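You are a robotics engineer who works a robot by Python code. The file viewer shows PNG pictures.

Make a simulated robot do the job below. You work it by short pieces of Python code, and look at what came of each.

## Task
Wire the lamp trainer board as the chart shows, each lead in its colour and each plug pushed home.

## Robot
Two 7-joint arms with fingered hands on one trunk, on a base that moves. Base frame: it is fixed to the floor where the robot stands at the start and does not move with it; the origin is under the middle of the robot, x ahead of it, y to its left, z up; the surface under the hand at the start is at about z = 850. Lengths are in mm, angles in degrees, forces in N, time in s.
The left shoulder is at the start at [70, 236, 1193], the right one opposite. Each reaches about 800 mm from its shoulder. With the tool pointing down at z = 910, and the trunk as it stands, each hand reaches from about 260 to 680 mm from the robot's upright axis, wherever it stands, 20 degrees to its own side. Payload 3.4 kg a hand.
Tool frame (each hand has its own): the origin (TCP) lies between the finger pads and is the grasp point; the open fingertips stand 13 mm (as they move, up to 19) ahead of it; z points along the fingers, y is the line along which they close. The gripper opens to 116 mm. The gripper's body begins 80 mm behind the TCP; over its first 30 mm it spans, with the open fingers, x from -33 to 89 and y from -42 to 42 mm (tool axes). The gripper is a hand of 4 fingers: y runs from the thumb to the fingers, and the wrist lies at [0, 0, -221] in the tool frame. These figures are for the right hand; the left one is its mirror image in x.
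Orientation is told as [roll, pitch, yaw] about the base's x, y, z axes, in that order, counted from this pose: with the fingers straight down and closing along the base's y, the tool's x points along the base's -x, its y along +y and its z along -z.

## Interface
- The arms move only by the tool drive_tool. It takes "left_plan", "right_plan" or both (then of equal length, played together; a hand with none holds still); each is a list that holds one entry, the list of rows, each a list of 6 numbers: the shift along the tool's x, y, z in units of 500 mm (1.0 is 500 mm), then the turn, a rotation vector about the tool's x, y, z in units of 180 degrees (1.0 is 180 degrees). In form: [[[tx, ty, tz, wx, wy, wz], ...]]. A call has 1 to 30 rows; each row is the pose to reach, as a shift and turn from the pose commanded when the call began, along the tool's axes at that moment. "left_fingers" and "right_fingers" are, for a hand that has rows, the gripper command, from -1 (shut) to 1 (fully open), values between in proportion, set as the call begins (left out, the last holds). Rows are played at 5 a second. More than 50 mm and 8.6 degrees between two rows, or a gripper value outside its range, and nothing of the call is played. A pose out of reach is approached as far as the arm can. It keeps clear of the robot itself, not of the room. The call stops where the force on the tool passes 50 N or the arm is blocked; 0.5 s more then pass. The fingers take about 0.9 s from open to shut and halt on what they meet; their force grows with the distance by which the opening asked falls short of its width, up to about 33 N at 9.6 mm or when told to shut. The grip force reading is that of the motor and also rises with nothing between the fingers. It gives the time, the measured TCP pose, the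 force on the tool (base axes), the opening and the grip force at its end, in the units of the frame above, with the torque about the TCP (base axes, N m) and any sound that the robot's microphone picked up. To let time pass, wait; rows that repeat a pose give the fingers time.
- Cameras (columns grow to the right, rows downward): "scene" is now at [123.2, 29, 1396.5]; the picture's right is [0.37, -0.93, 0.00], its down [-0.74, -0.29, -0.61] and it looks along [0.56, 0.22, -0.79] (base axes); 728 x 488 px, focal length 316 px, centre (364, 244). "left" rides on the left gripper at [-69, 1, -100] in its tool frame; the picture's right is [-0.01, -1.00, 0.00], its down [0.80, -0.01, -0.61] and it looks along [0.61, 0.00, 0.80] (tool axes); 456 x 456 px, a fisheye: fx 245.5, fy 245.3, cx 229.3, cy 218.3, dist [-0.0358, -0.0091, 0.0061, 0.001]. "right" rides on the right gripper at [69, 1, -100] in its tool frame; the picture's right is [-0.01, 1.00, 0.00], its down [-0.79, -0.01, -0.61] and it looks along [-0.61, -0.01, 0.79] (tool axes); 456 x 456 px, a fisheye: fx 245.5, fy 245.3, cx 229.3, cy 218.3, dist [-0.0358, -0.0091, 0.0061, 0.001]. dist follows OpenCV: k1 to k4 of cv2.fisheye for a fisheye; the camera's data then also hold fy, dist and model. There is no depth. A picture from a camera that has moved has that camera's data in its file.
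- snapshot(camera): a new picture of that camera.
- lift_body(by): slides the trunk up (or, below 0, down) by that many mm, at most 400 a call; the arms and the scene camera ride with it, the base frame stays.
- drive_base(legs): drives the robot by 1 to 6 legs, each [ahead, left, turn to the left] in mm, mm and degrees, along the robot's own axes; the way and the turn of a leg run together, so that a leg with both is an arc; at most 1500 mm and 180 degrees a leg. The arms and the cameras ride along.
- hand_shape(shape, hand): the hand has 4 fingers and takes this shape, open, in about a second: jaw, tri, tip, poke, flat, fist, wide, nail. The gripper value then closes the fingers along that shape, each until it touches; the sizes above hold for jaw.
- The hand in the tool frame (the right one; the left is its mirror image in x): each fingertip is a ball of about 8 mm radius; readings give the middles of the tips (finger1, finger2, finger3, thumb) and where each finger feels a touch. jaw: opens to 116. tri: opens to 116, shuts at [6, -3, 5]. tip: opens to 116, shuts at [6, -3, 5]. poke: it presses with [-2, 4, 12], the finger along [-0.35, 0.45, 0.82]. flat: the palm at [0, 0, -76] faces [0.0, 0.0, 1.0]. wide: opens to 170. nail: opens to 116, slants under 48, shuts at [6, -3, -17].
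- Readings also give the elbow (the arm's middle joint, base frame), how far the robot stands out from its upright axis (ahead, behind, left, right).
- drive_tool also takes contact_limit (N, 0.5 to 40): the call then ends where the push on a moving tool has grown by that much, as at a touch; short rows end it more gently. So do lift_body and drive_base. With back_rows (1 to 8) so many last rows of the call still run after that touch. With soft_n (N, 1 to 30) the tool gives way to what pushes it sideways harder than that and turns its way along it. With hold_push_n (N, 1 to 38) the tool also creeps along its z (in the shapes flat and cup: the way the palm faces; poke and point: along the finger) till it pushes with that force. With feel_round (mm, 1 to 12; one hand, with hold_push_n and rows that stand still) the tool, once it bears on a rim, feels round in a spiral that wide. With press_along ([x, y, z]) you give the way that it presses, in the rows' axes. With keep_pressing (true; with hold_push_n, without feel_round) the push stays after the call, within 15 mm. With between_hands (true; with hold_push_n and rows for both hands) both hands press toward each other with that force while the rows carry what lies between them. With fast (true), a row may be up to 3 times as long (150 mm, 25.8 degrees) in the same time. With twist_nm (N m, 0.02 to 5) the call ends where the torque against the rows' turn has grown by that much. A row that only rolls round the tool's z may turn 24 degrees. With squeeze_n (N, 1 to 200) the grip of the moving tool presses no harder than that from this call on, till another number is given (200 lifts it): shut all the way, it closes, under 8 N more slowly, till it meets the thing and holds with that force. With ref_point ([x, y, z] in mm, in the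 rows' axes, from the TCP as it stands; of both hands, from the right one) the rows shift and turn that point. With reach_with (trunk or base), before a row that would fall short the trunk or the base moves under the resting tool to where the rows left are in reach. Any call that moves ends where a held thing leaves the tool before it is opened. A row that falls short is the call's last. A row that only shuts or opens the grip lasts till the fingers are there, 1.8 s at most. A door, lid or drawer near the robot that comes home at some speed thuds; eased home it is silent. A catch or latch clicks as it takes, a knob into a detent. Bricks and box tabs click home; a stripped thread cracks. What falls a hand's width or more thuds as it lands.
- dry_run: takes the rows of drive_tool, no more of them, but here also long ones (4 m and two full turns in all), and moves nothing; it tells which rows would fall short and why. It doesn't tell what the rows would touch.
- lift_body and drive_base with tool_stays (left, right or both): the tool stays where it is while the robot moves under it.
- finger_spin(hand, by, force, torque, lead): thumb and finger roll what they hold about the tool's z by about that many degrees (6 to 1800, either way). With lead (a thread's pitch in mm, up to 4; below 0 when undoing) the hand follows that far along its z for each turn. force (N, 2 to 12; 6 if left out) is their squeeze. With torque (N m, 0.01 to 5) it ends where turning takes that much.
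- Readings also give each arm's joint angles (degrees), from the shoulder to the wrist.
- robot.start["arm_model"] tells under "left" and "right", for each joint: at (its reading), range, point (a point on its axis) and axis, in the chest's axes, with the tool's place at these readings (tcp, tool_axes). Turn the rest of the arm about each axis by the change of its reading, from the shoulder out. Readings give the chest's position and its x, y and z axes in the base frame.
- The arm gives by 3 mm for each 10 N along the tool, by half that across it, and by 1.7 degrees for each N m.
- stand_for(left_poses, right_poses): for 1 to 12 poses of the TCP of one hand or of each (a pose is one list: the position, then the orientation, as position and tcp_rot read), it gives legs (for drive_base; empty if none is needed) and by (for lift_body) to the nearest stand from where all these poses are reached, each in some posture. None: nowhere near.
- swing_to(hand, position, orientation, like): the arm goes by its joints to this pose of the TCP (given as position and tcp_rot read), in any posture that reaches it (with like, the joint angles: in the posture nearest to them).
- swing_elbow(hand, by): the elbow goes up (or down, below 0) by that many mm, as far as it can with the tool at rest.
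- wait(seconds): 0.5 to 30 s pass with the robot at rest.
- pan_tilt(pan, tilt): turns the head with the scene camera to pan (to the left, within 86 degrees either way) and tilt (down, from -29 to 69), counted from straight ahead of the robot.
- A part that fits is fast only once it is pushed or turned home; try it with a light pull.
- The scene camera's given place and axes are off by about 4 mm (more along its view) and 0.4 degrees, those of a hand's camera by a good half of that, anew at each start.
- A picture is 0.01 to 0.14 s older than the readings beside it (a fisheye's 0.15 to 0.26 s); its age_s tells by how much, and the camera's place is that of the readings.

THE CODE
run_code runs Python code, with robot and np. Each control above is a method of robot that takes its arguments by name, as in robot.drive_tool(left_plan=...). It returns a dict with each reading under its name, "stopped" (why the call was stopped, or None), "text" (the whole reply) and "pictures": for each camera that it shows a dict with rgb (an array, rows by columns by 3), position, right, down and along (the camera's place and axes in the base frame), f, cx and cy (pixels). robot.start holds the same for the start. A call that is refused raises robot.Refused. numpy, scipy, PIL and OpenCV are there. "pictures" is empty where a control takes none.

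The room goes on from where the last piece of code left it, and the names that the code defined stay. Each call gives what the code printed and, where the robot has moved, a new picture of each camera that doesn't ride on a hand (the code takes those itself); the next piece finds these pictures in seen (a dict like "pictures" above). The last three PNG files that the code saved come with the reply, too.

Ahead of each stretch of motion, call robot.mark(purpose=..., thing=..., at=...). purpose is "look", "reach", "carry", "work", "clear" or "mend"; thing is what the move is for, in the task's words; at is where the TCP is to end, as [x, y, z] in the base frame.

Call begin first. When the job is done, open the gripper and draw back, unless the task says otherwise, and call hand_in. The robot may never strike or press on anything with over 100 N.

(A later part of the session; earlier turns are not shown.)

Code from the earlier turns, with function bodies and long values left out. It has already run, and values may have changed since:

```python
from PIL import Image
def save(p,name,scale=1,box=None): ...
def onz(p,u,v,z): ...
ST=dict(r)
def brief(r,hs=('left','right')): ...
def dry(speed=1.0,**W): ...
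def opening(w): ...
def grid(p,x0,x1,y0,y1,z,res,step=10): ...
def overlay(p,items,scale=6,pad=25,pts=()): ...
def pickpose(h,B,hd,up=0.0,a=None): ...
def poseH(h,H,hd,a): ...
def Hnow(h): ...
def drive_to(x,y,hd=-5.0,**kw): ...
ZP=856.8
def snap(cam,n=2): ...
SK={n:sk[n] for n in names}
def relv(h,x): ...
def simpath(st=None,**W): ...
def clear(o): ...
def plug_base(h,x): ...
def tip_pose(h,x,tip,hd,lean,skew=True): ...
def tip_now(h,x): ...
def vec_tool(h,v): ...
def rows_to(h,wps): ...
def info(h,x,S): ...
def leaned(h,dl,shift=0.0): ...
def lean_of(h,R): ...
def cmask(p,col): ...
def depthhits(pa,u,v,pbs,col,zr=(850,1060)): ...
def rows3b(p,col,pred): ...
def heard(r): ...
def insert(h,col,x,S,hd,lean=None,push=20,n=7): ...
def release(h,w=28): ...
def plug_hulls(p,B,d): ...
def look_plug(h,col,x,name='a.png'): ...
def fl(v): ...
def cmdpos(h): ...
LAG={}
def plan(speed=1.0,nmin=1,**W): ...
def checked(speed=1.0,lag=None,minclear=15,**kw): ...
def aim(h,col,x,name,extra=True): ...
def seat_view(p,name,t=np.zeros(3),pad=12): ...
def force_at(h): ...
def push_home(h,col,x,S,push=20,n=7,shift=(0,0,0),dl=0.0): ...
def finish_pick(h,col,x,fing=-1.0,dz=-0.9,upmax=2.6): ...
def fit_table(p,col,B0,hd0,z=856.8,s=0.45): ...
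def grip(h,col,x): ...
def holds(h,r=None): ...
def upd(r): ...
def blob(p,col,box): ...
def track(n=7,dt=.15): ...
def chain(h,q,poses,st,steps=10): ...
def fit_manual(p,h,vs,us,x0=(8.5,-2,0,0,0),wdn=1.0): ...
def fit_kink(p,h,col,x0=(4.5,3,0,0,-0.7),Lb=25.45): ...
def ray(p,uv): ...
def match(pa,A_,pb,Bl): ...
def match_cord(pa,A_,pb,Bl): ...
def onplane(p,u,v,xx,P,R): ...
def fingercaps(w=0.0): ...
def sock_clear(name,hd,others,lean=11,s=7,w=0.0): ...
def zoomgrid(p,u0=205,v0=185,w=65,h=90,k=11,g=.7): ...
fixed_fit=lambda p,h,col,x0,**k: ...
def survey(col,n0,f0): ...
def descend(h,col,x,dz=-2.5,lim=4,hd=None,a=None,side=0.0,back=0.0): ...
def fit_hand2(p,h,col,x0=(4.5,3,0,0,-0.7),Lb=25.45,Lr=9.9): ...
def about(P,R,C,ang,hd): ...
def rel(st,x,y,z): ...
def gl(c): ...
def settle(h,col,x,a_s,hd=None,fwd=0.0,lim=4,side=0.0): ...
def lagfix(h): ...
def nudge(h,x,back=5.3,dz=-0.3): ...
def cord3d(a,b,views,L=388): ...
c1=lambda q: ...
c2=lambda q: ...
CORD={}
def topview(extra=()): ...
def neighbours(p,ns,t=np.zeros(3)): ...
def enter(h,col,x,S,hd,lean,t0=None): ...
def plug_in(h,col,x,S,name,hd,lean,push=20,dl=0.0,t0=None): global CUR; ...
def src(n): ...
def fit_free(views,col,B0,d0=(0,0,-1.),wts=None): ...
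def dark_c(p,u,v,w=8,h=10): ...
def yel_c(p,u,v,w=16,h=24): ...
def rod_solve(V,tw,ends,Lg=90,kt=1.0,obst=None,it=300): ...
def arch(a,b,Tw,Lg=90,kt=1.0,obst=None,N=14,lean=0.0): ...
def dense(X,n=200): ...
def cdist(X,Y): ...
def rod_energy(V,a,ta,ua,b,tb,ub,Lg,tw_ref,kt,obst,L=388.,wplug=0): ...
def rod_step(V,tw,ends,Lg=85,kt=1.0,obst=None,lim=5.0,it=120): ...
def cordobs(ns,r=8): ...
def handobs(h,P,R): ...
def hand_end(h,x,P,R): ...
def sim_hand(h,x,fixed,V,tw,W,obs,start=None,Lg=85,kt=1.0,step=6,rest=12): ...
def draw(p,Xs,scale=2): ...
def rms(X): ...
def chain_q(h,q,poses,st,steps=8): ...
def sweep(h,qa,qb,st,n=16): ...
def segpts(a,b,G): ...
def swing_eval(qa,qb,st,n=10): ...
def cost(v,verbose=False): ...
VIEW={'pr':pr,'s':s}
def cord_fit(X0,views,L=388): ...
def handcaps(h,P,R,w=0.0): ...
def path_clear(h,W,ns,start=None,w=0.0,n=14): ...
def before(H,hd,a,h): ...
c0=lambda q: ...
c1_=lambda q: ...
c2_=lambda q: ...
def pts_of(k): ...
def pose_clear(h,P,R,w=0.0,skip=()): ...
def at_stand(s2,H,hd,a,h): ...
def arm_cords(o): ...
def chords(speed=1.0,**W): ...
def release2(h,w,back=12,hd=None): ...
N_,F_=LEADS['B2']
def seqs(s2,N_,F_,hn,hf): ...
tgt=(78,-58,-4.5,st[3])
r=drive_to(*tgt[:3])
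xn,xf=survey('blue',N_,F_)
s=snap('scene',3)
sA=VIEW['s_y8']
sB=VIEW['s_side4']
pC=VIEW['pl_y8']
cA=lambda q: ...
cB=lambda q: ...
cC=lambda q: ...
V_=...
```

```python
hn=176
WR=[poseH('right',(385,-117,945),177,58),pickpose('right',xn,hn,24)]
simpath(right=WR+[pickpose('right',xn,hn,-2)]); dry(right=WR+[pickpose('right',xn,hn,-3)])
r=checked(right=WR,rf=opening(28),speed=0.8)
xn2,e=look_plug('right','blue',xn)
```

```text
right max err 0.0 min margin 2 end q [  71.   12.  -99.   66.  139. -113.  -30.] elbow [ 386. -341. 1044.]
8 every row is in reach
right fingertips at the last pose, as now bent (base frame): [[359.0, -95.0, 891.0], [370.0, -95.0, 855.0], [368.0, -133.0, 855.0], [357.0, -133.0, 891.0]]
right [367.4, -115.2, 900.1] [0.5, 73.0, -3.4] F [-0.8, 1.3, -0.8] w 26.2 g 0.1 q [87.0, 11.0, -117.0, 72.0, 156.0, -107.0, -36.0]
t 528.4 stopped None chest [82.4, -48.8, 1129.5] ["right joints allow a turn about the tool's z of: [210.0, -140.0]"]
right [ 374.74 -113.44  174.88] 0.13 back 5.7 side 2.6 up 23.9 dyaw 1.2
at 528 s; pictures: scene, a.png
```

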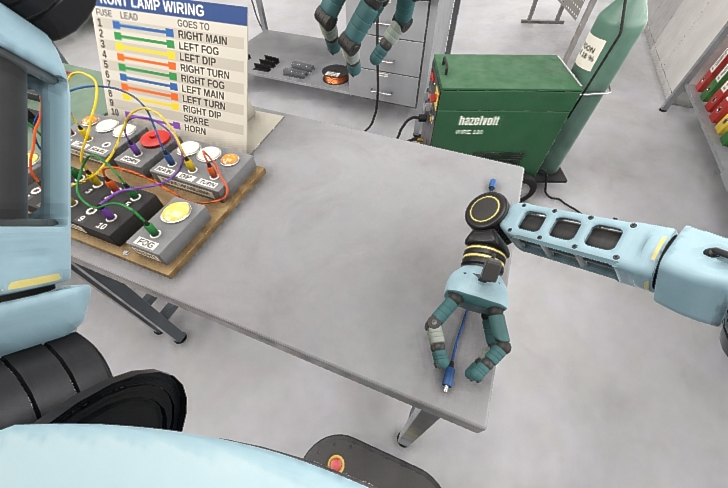

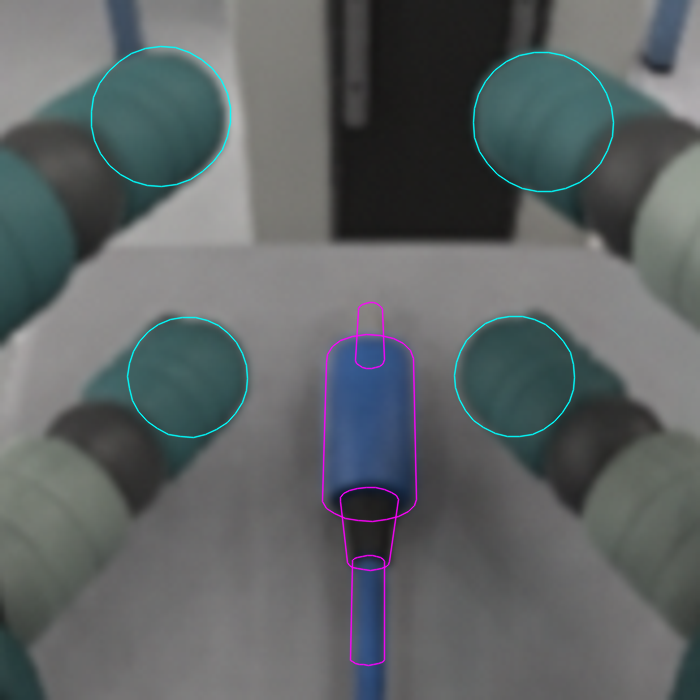

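```python
xn3,e=descend('right','blue',xn2,dz=-3.5,lim=5,hd=175,back=0.3)
```

```text
free F [0.3, -0.2, 1.3] T [-0.01, -0.03, -0.03] [None, [-26.4, 22.0, 6.5], [-24.0, -22.5, 11.4], None]
right [ 376.47 -111.91  175.32] 0.15 back 7.3 side -0.7 up 0.1 dyaw -0.2
at 530 s; pictures: scene, a.png
```

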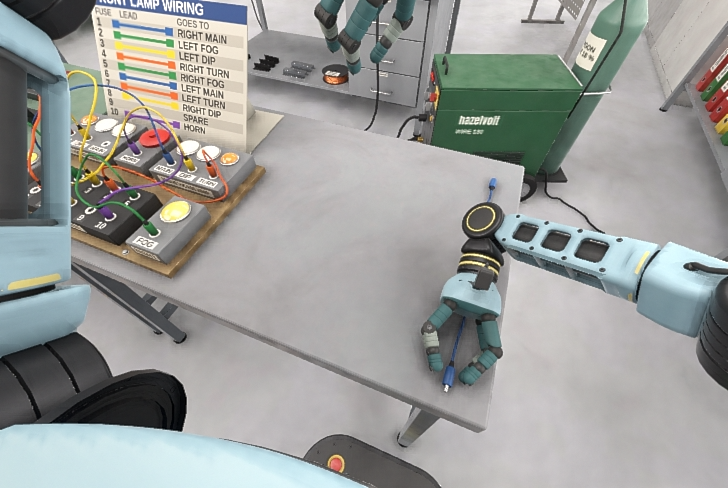

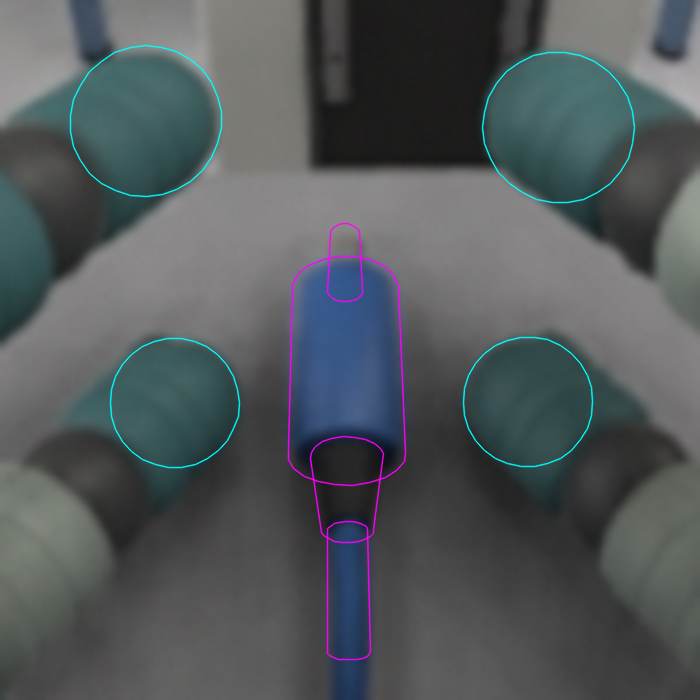

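```python
nudge('right',xn3,back=5.0,dz=-0.3)
xn4,e=look_plug('right','blue',xn3); print(ST['right_wrist_force'],ST.get('right_touch'))
v=relv('right',xn4)
if 3.5<v[0]<6.8 and abs(v[1])<2.5 and v[2]<1.3:
    grip('right','blue',xn4); holds('right')
    p=snap('right',3); xr,e=fit_hand2(p,'right','blue',(5.5,0,0,np.mean([ST['right_fingertips'][1][1],ST['right_fingertips'][2][1]]),-1.0)); print(xr,e)
    Image.fromarray(overlay(p,[plug_base('right',xr)],pad=10)).save('a.png')
```

```text
right [ 375.14 -112.95  175.39] 0.13 back 4.6 side -1.0 up 0.7 dyaw -0.4
[-1.0, -0.4, 1.7] [None, [-25.1, 22.4, 7.9], [-23.6, -23.6, 11.3], None]
grip 32.8 F [-0.6, -1.4, 3.4] touch [None, [-19.2, 6.8, 5.2], [-19.6, -7.9, 5.8], None] [[19.8, 6.5, 3.7], [-19.2, 10.4, 5.6], [-19.3, -11.8, 5.6], [19.2, -1.5, 3.3]]
right holds: half gap 7.3, offset 0.4
[ 2.88 -0.08  0.16 -0.84 -1.  ] [-0.    0.01 -0.07 12.  ]
at 532 s; pictures: scene, a.png
```

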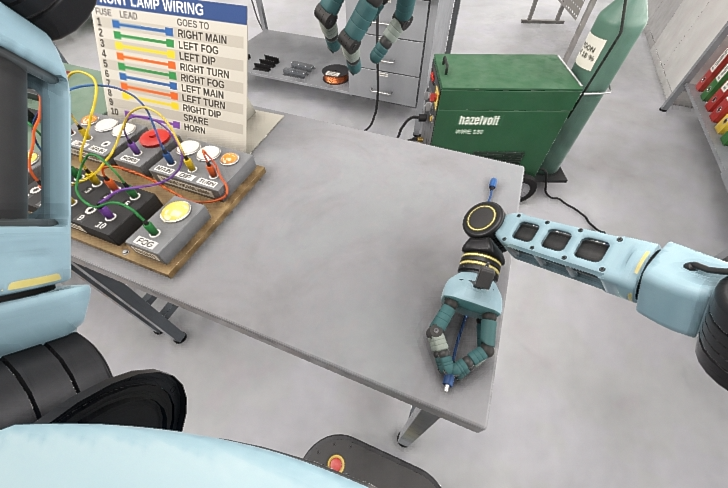

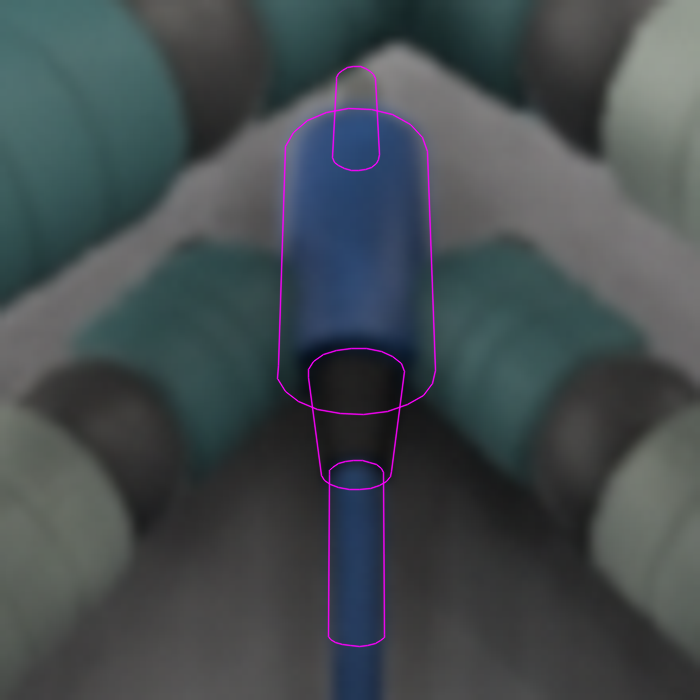

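```python
H=Hnow('right')
WR=[poseH('right',H+[8,-2,28],175,68),poseH('right',(410,-140,915),178,32),poseH('right',(432,-165,928),180,-5)]
WL=[poseH('left',(690,20,1060),25,48),poseH('left',(xf[0]-22,xf[1]+25,950),0,68)]
LAG.update({'left':5}); clear(simpath(left=WL+[pickpose('left',xf,-4,0)],right=WR)); dry(left=WL+[pickpose('left',xf,-4,-3)],right=WR); LAG.clear()
```

```text
left max err 0.0 min margin 1 end q [  85.  -10. -126.   52.   19.  -55. -155.] elbow [ 427.   89. 1087.]
right max err 0.0 min margin 7 end q [104.  40. -97. 131.  94. -84.  -4.] elbow [ 340. -464. 1178.]
clearance [214. 187. 170. 160. 158. 157. 152. 153. 138. 129. 118.  96.  81.  72.  58.  56.  55.  55.]
18 every row is in reach
left fingertips at the last pose, as now bent (base frame): [[797.0, -131.0, 890.0], [786.0, -130.0, 854.0], [783.0, -168.0, 854.0], [794.0, -170.0, 889.0]]
right fingertips at the last pose, as now bent (base frame): [[395.0, -158.0, 925.0], [433.0, -156.0, 928.0], [433.0, -178.0, 928.0], [395.0, -167.0, 926.0]]
at 532 s; pictures: scene
```

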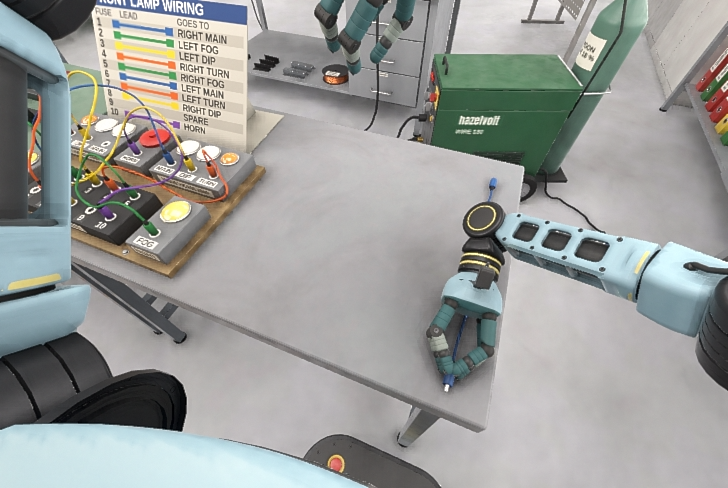

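```python
WR=[poseH('right',H+[8,-2,28],175,68),poseH('right',(412,-150,915),176,32),poseH('right',(434,-188,928),180,-5)]
robot.mark(purpose="reach",thing="far plug of the blue lead",at=fl(pickpose('left',xf,-4,0)[0]))
r=checked(left=WL,right=WR,lf=opening(28),speed=0.8,lag={'left':5}); holds('right')
pl=snap('left',2); save(pl,'l.png',2); s=snap('scene',2); save(s,'s.png',2)
```

```text
left [759.7, -121.0, 971.6] [0.6, -68.0, -0.5] F [0.3, -0.6, -0.5] w 26.4 g 0.1 q [109.0, -4.0, -130.0, 75.0, 42.0, -60.0, -155.0]
right [414.8, -188.7, 930.0] [0.0, -5.0, -0.3] F [-0.3, 0.3, -0.3] w 0.1 g 32.6 q [123.0, 42.0, -116.0, 133.0, 101.0, -71.0, -9.0]
t 537.6 stopped None chest [82.6, -50.1, 1128.8] ['right_touch: [-, [-19.2, 5.8, 5.3], [-17.7, -8.3, 5.3], -]', "left joints allow a turn about the tool's z of: [20.0, -360.0]", "right joints allow a turn about the tool's z of: [200.0, -160.0]"]
right holds: half gap 7.1, offset -0.6
at 538 s; pictures: scene, l.png, s.png
```

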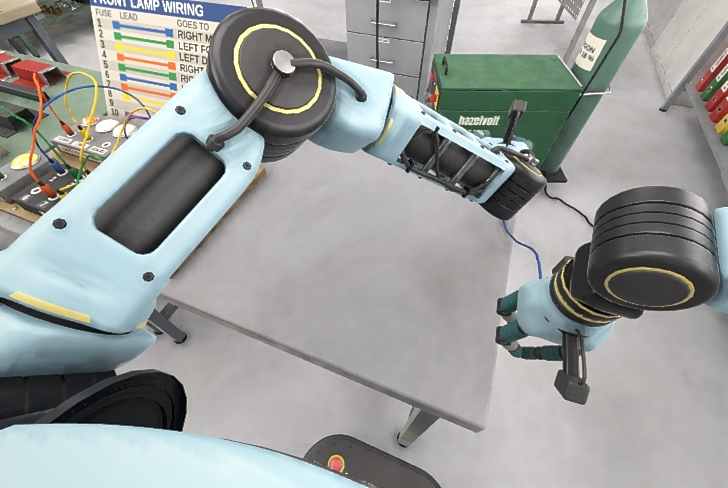

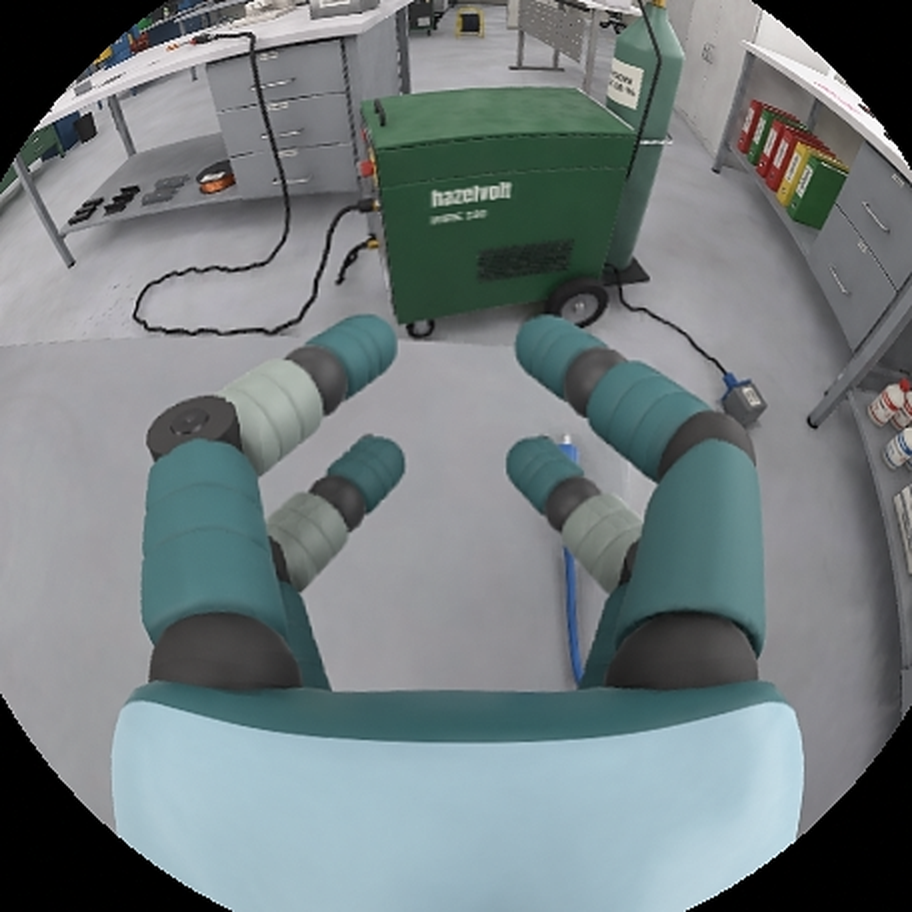

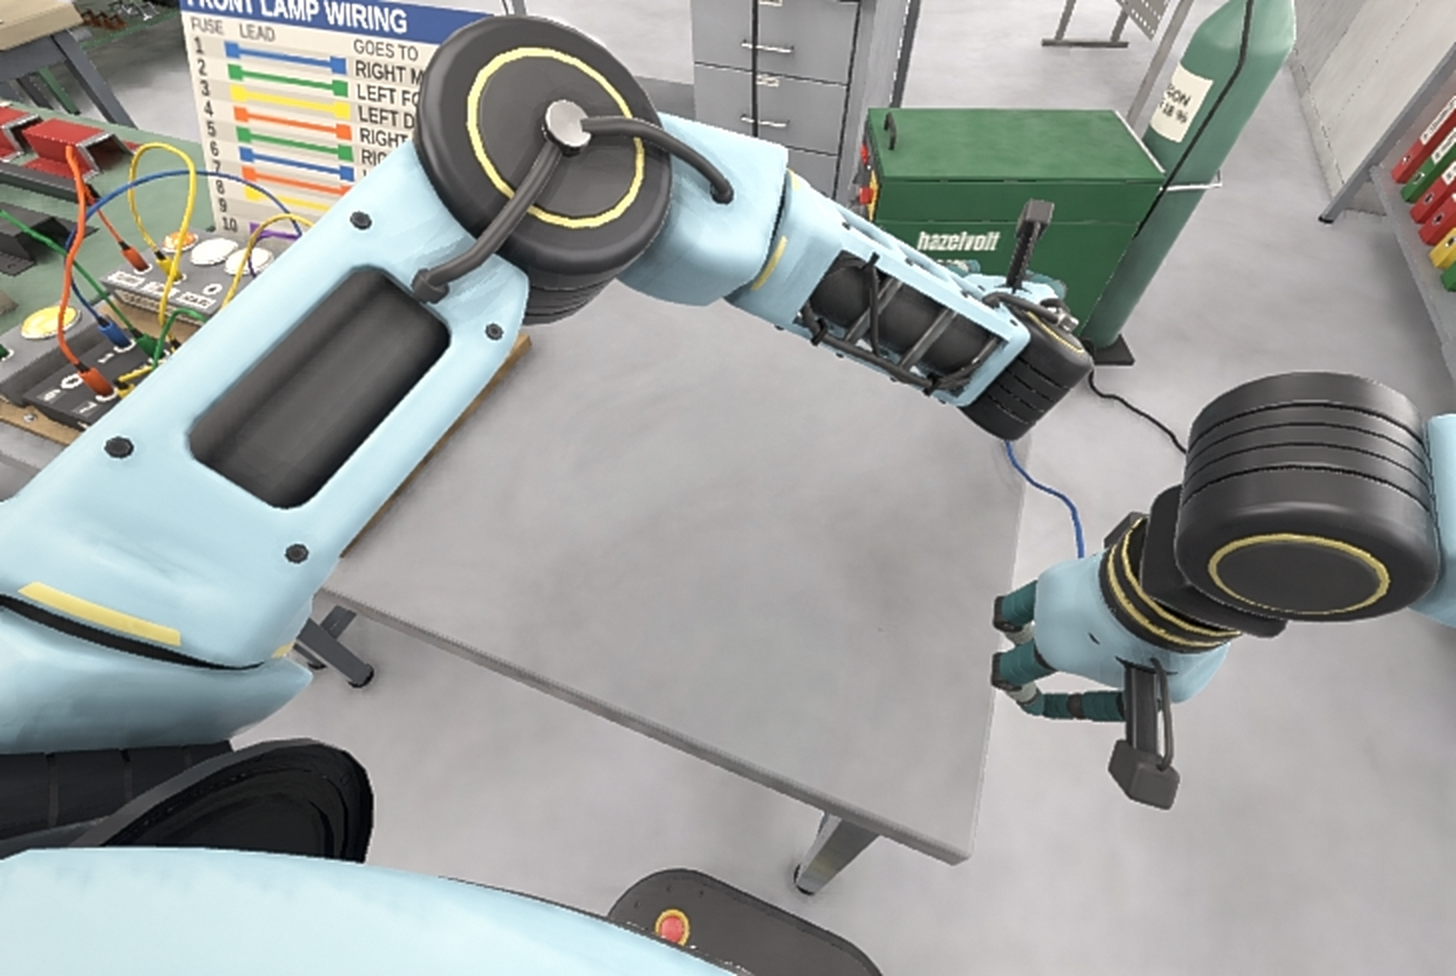

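```python
VIEW['s_side5']=s
pl=snap('left',3)
Image.fromarray(grid(pl,640,900,-260,-80,855,.25,20)).save('a.png')
pr=snap('right',2); save(pr,'r.png',2)
print(onz(pl,283.3,218,ZP),onz(pl,285,275,853),onz(pl,286,310,853),onz(pl,314,238,850))
```

```text
[ 822.78 -178.27  856.8 ] [ 761.87 -174.96  853.  ] [ 727.57 -173.62  853.  ] [ 802.29 -211.55  850.  ]
at 538 s; pictures: a.png, r.png
```

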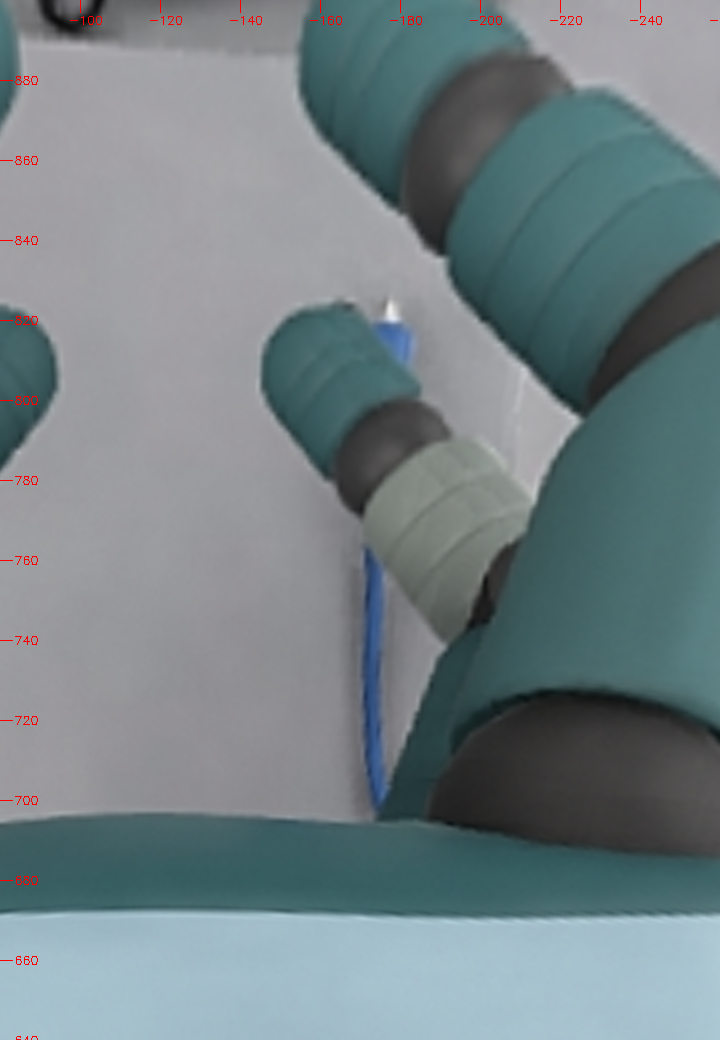

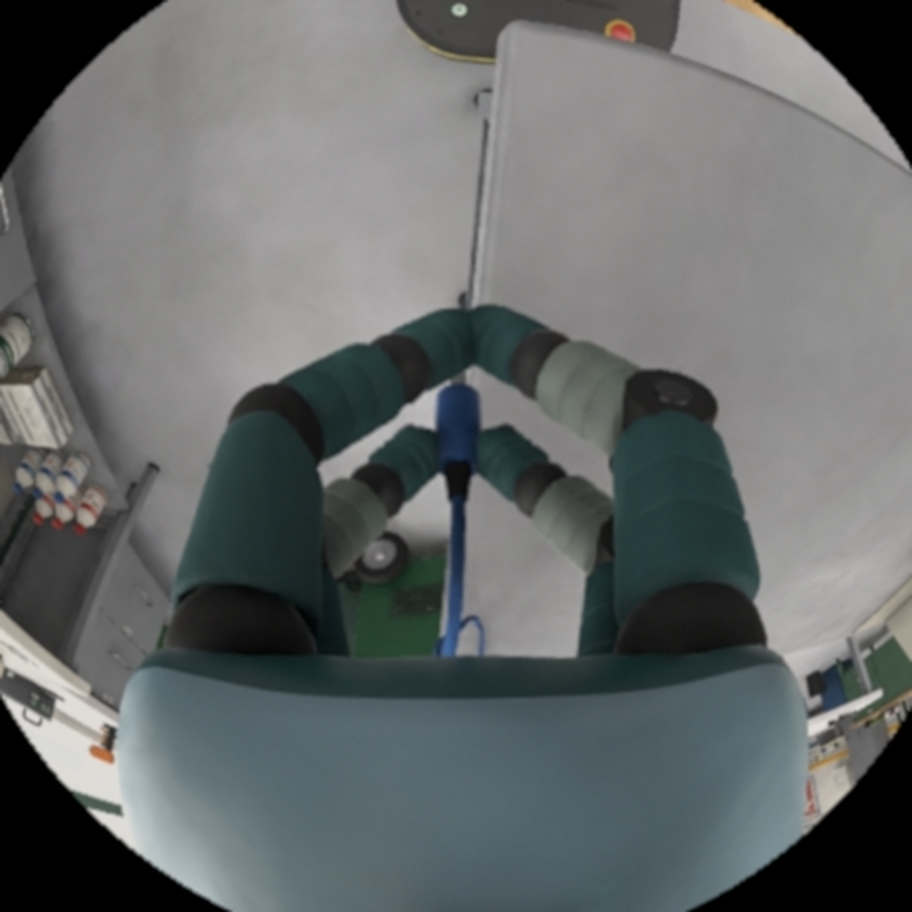

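```python
xf2=np.array([787.5,-175.6,-4.5]); hf=-8
WL=[poseH('left',(787,-168,905),-7,72),pickpose('left',xf2,hf,24)]
clear(simpath(left=WL+[pickpose('left',xf2,hf,-2)])); dry(left=WL+[pickpose('left',xf2,hf,-3)])
r=checked(left=WL,speed=0.6)
p=snap('left',2); save(p,'l.png',2)
xf3,e=look_plug('left','blue',xf2)
```

```text
left max err 0.0 min margin 9 end q [  81.  -14. -125.   42.   18.  -47. -157.] elbow [ 415.   69. 1074.]
clearance [69. 71. 67. 64.]
4 every row is in reach
left fingertips at the last pose, as now bent (base frame): [[807.0, -160.0, 889.0], [796.0, -158.0, 852.0], [790.0, -202.0, 853.0], [800.0, -203.0, 888.0]]
left [796.4, -179.9, 900.0] [-0.2, -73.2, -7.7] F [-0.3, 0.3, 1.1] w 26.4 g 0.1 q [87.0, -13.0, -127.0, 46.0, 23.0, -49.0, -157.0]
t 539.4 stopped None chest [83.7, -50.6, 1127.7] ['right_touch: [-, [-19.1, 5.8, 5.6], [-18.0, -7.6, 5.6], -]', "left joints allow a turn about the tool's z of: [20.0, -320.0]"]
left [ 789.83 -172.34   -8.69] 0.11 back 6.0 side -6.3 up 23.7 dyaw 0.8
at 539 s; pictures: scene, l.png, a.png
```

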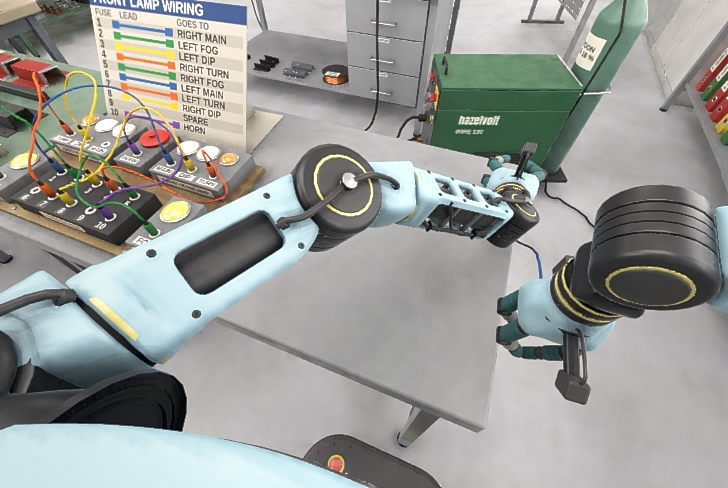

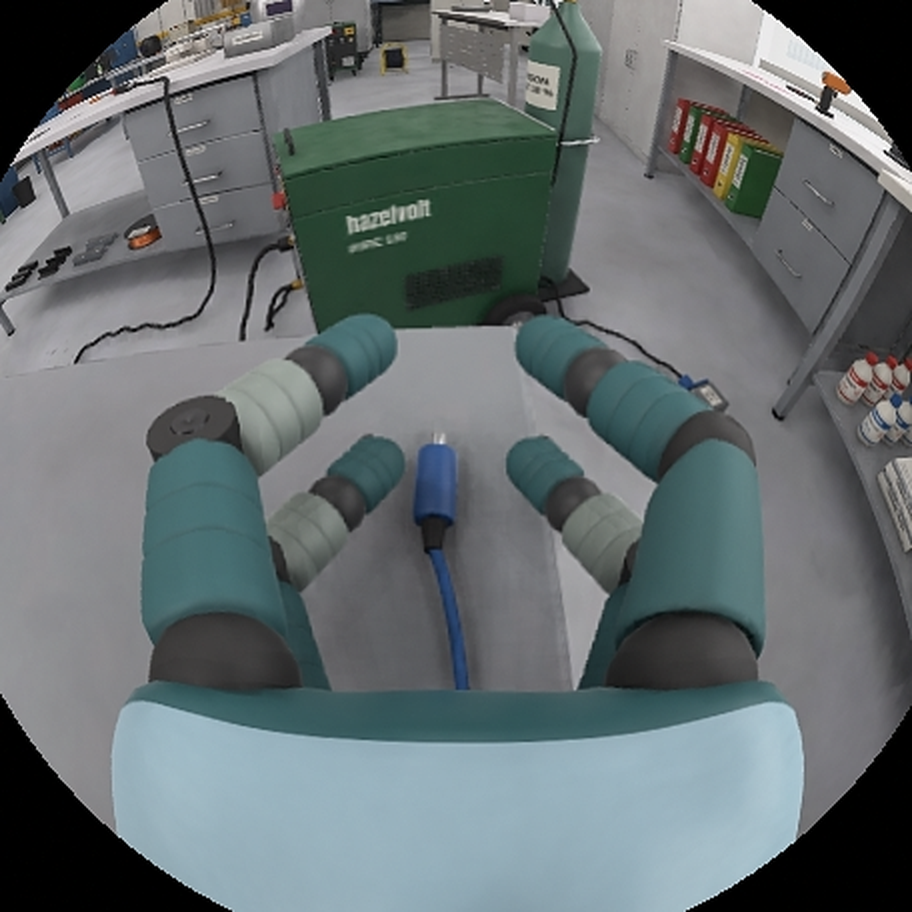

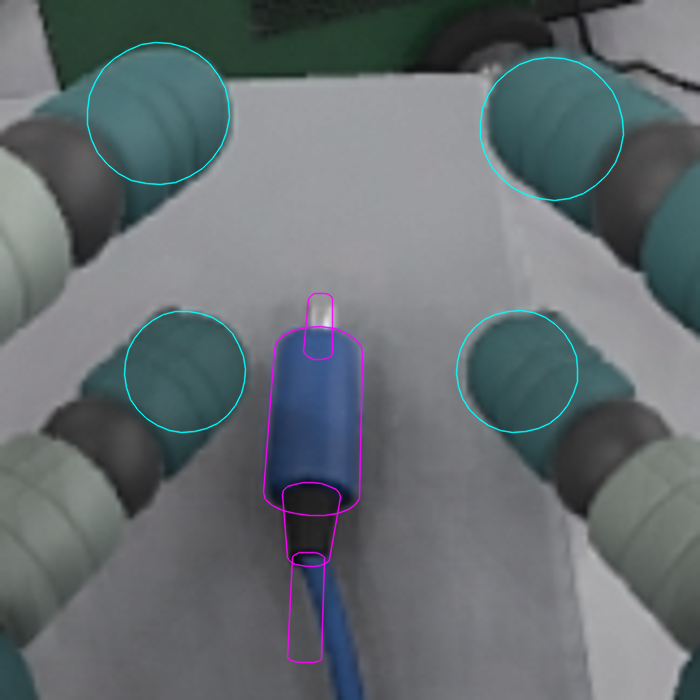

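```python
lf_=lagfix('left'); print(lf_)
xa=xf3.copy(); xa[:2]+=lf_[:2]
xf4,e=descend('left','blue',xa,dz=-3.5,lim=5,hd=-8,back=0.0)
```

```text
[ 1.44  0.61 -0.  ]
stopped F [-0.3, -0.2, 1.4] T [0.01, -0.03, 0.01] [None, [24.5, 23.0, 9.9], [26.0, -22.1, 7.2], None]
left [ 790.23 -172.03   -8.86] 0.12 back 6.9 side 0.1 up 0.1 dyaw 0.8
at 542 s; pictures: scene, a.png
```

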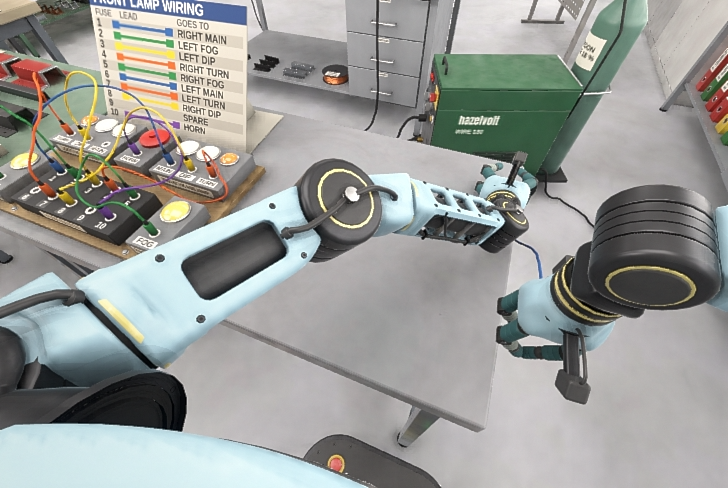

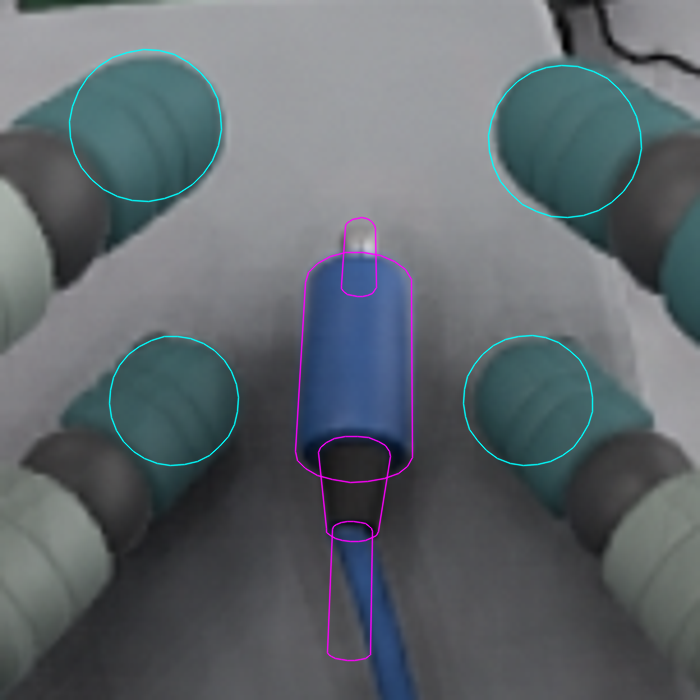

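```python
grip('left','blue',xf4); holds('left')
p=snap('left',3); xl,e=fit_hand2(p,'left','blue',(6.5,0,0,np.mean([ST['left_fingertips'][1][1],ST['left_fingertips'][2][1]]),-0.7)); print(xl,e)
Image.fromarray(overlay(p,[plug_base('left',xl)],pad=10)).save('a.png')
s=snap('scene',3); VIEW['s_side6']=s; save(s,'s.png',7,(0,50,210,240))
save(VIEW['pl_y8'],'l.png',5,(150,80,350,300))
```

```text
grip 33.7 F [-0.6, 0.3, 2.0] touch [None, [19.1, 5.6, 5.5], [19.8, -7.1, 4.5], None] [[-18.6, 6.6, 3.6], [19.1, 10.6, 4.6], [19.0, -11.7, 5.4], [-18.6, -2.2, 2.8]]
left holds: half gap 6.3, offset 0.5
[ 6.16  0.46 -5.95  0.71 -0.7 ] [-0.    0.01 -0.06 12.  ]
at 543 s; pictures: scene, a.png, s.png, l.png
```

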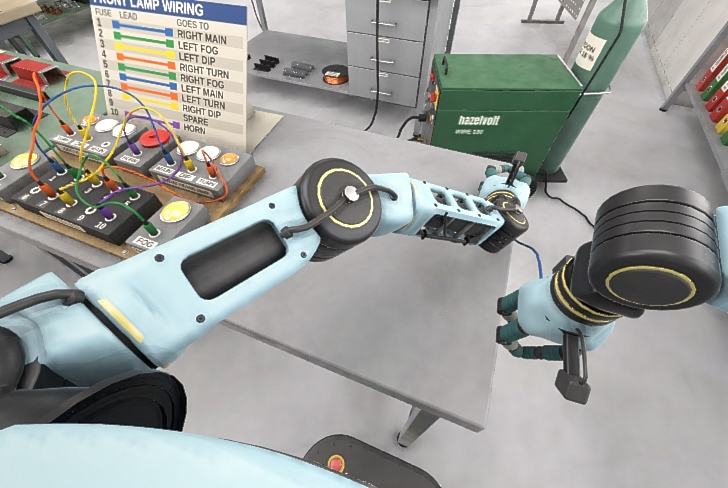

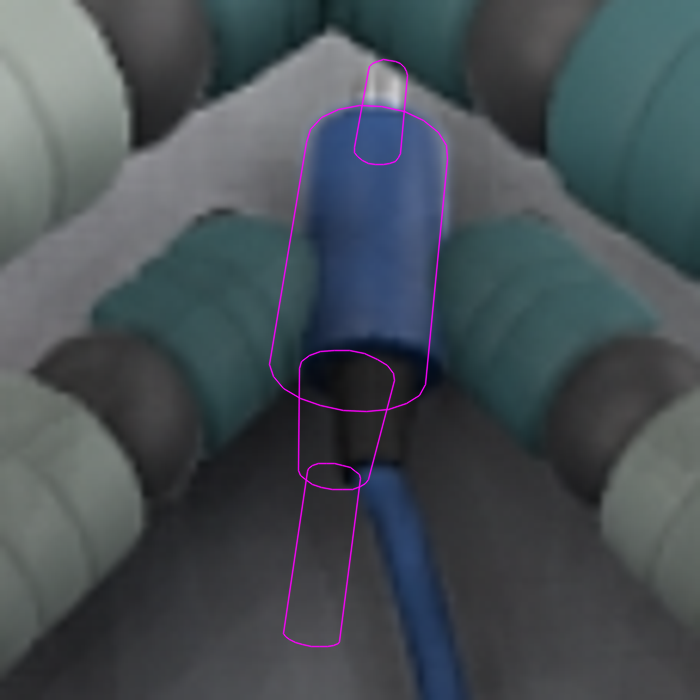

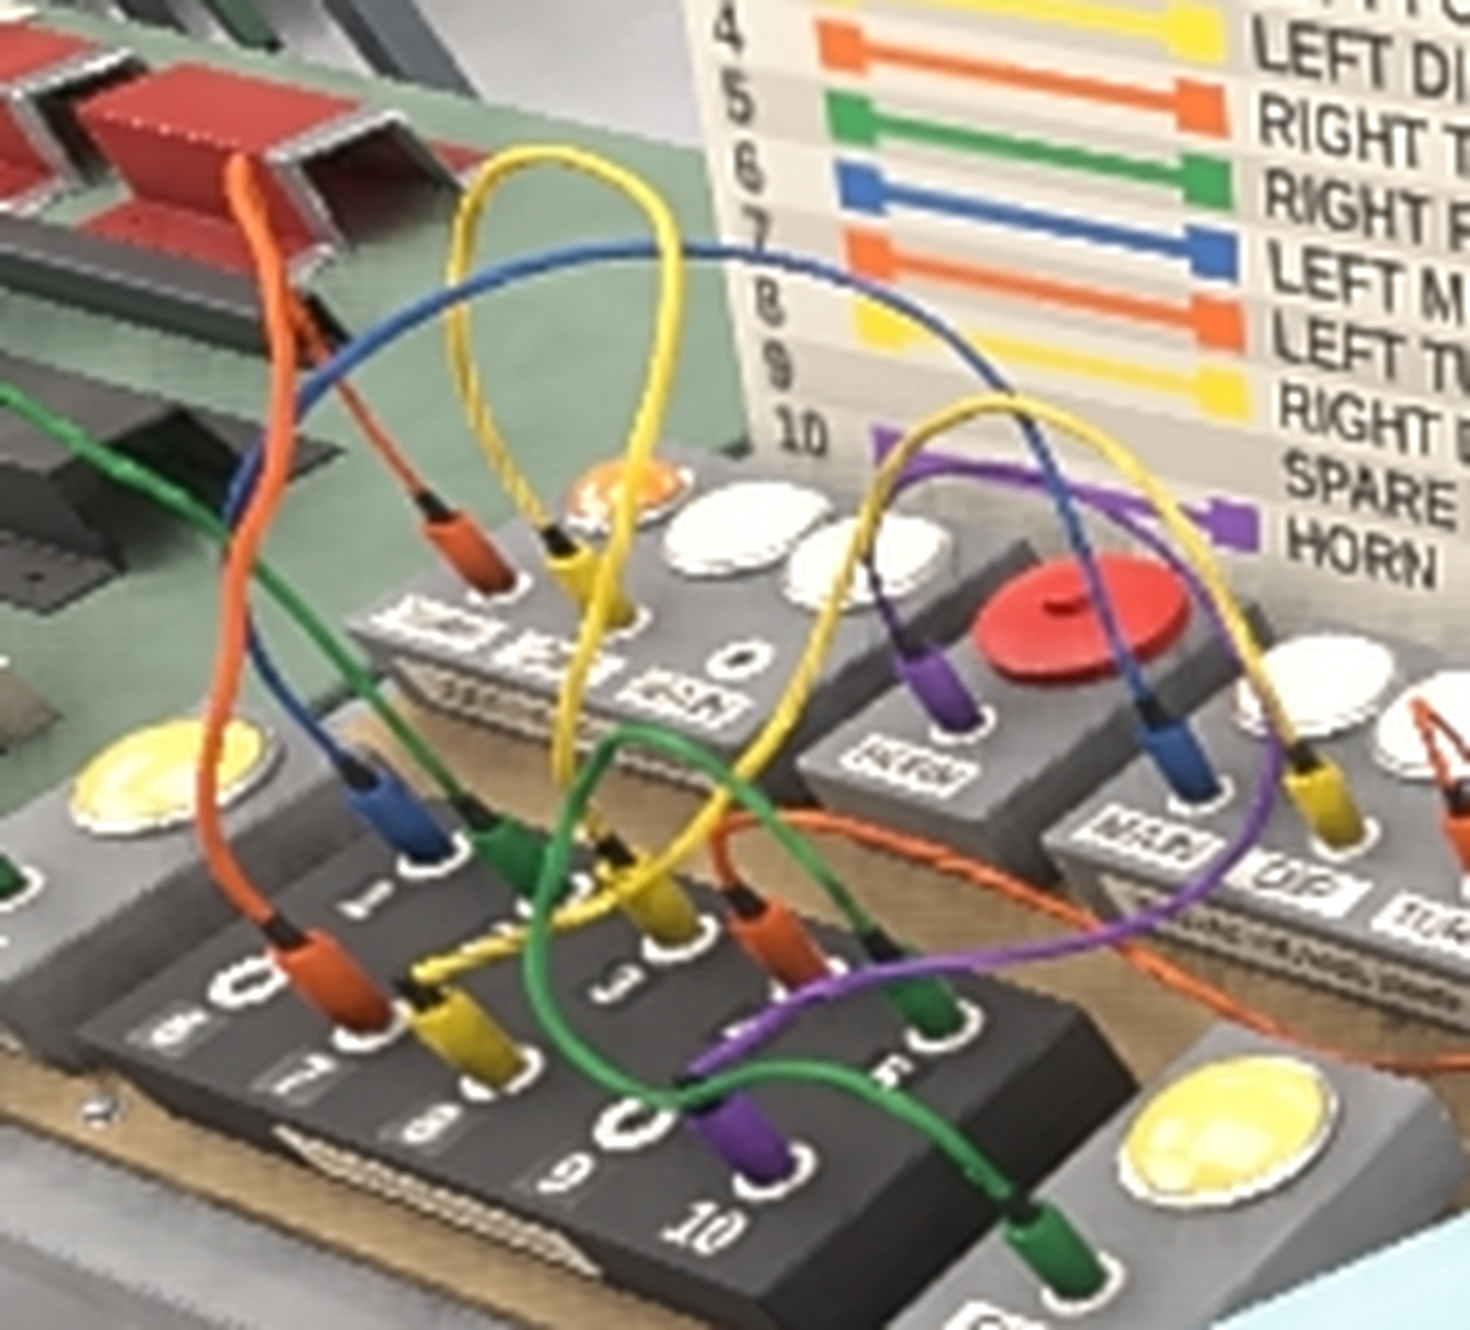

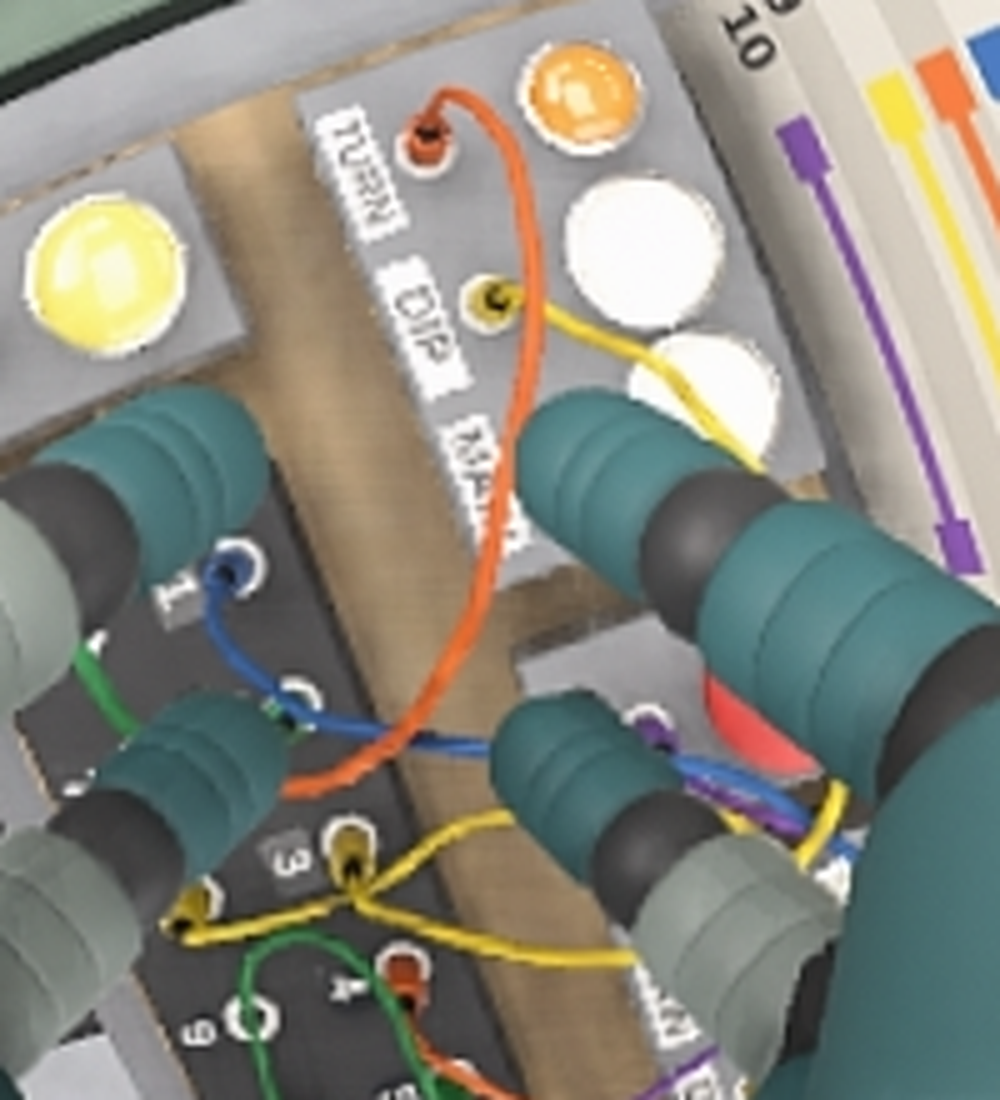

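```python
sB=VIEW['s_side6']; cB=lambda q:(np.array(q,float)+.5)/7-.5+[0,50]; cC=lambda q:(np.array(q,float)+.5)/5-.5+[150,80]
V_={'y3':[V_['y3'][0],(sB,cB([(598,830),(565,770),(570,700),(605,580),(645,430),(675,300),(665,215),(615,170),(545,151),(490,175),(460,230),(455,330),(480,430),(545,525)])),(pC,cC([(355,905),(430,933),(530,957),(630,958),(805,860),(838,795),(755,465),(690,390),(640,355),(555,318)]))],
'b1':[V_['b1'][0],(sB,cB([(340,765),(280,690),(245,620),(232,520),(310,390),(400,315),(520,265),(640,246),(780,260),(900,300),(990,375),(1050,470),(1095,590),(1145,700)])),(pC,cC([(212,610),(235,665),(300,715),(380,738),(480,750),(690,765),(770,795),(850,855)]))],
'y8':[V_['y8'][0],(sB,cB([(420,975),(500,945),(580,912),(670,865),(740,780),(800,690),(845,570),(890,465),(950,415),(1010,402),(1080,425),(1160,505),(1230,620),(1290,735)])),(pC,cC([(190,935),(270,922),(340,903),(400,870),(450,832),(505,817)]))],
'o7':[(sA,cA([(410,620),(420,540),(445,460),(468,380),(480,300),(470,225),(440,170),(395,125),(345,107),(295,128),(258,175),(243,230),(245,290)])),(sB,cB([(265,920),(220,870),(205,790),(225,680),(245,560),(280,440),(285,320),(265,230),(238,160),(340,390),(420,490)])),(pC,cC([(290,787),(350,770),(410,725),(470,620),(505,490),(530,350),(530,230),(510,140),(470,97),(440,105)]))]}
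CORD['y3']=dense(np.array([SK['3']+[0,0,34],(535,615,970),(570,603,1010),(615,606,1037),(646,636,1052),(654,684,1048),(647,726,1021),(637,751,977),SK['LD']+[0,0,34]]),70)
CORD['y8']=dense(np.array([SK['8']+[0,0,34],(500,620,930),(545,620,945),(600,600,975),(640,570,995),(643,531,1006),(631,496,996),(617,474,967),SK['RD']+[0,0,34]]),70)
for k,views in V_.items():
    X,e=cord_fit(CORD[k],views); X,e=cord_fit(X,views); CORD[k]=X; print(k,round(e,2),np.round(X[::7]).astype(int).tolist())
Image.fromarray(topview()).save('a.png')
Image.fromarray(np.hstack([draw(sA,list(CORD.values()),3)[280:1000,780:1600],draw(sB,list(CORD.values()),4)[200:920,0:820]])).save('b.png')
pq=VIEW['p_lt']; Image.fromarray(np.hstack([grid(VIEW['pl_lt'],590,730,650,790,905,.2,10),grid(pC,590,730,650,790,905,.2,10)])).save('c.png')
```

```text
y3 0.24 [[515, 623, 934], [530, 616, 969], [557, 605, 997], [590, 601, 1022], [623, 611, 1041], [649, 638, 1049], [657, 678, 1049], [653, 715, 1034], [643, 740, 1005], [633, 755, 968]]
b1 0.18 [[523, 722, 934], [525, 714, 973], [535, 697, 1007], [560, 679, 1031], [595, 661, 1041], [627, 638, 1042], [646, 603, 1036], [650, 566, 1022], [638, 537, 999], [620, 521, 967]]
y8 0.21 [[457, 628, 934], [495, 616, 927], [535, 616, 924], [573, 617, 931], [607, 612, 952], [631, 597, 979], [641, 565, 1000], [640, 526, 1008], [628, 492, 996], [614, 470, 967]]
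o7 0.19 [[461, 678, 934], [476, 679, 970], [506, 676, 997], [540, 675, 1021], [572, 686, 1041], [600, 712, 1054], [623, 745, 1054], [639, 777, 1036], [644, 801, 1005], [639, 815, 969]]
at 543 s; pictures: a.png, b.png, c.png
```

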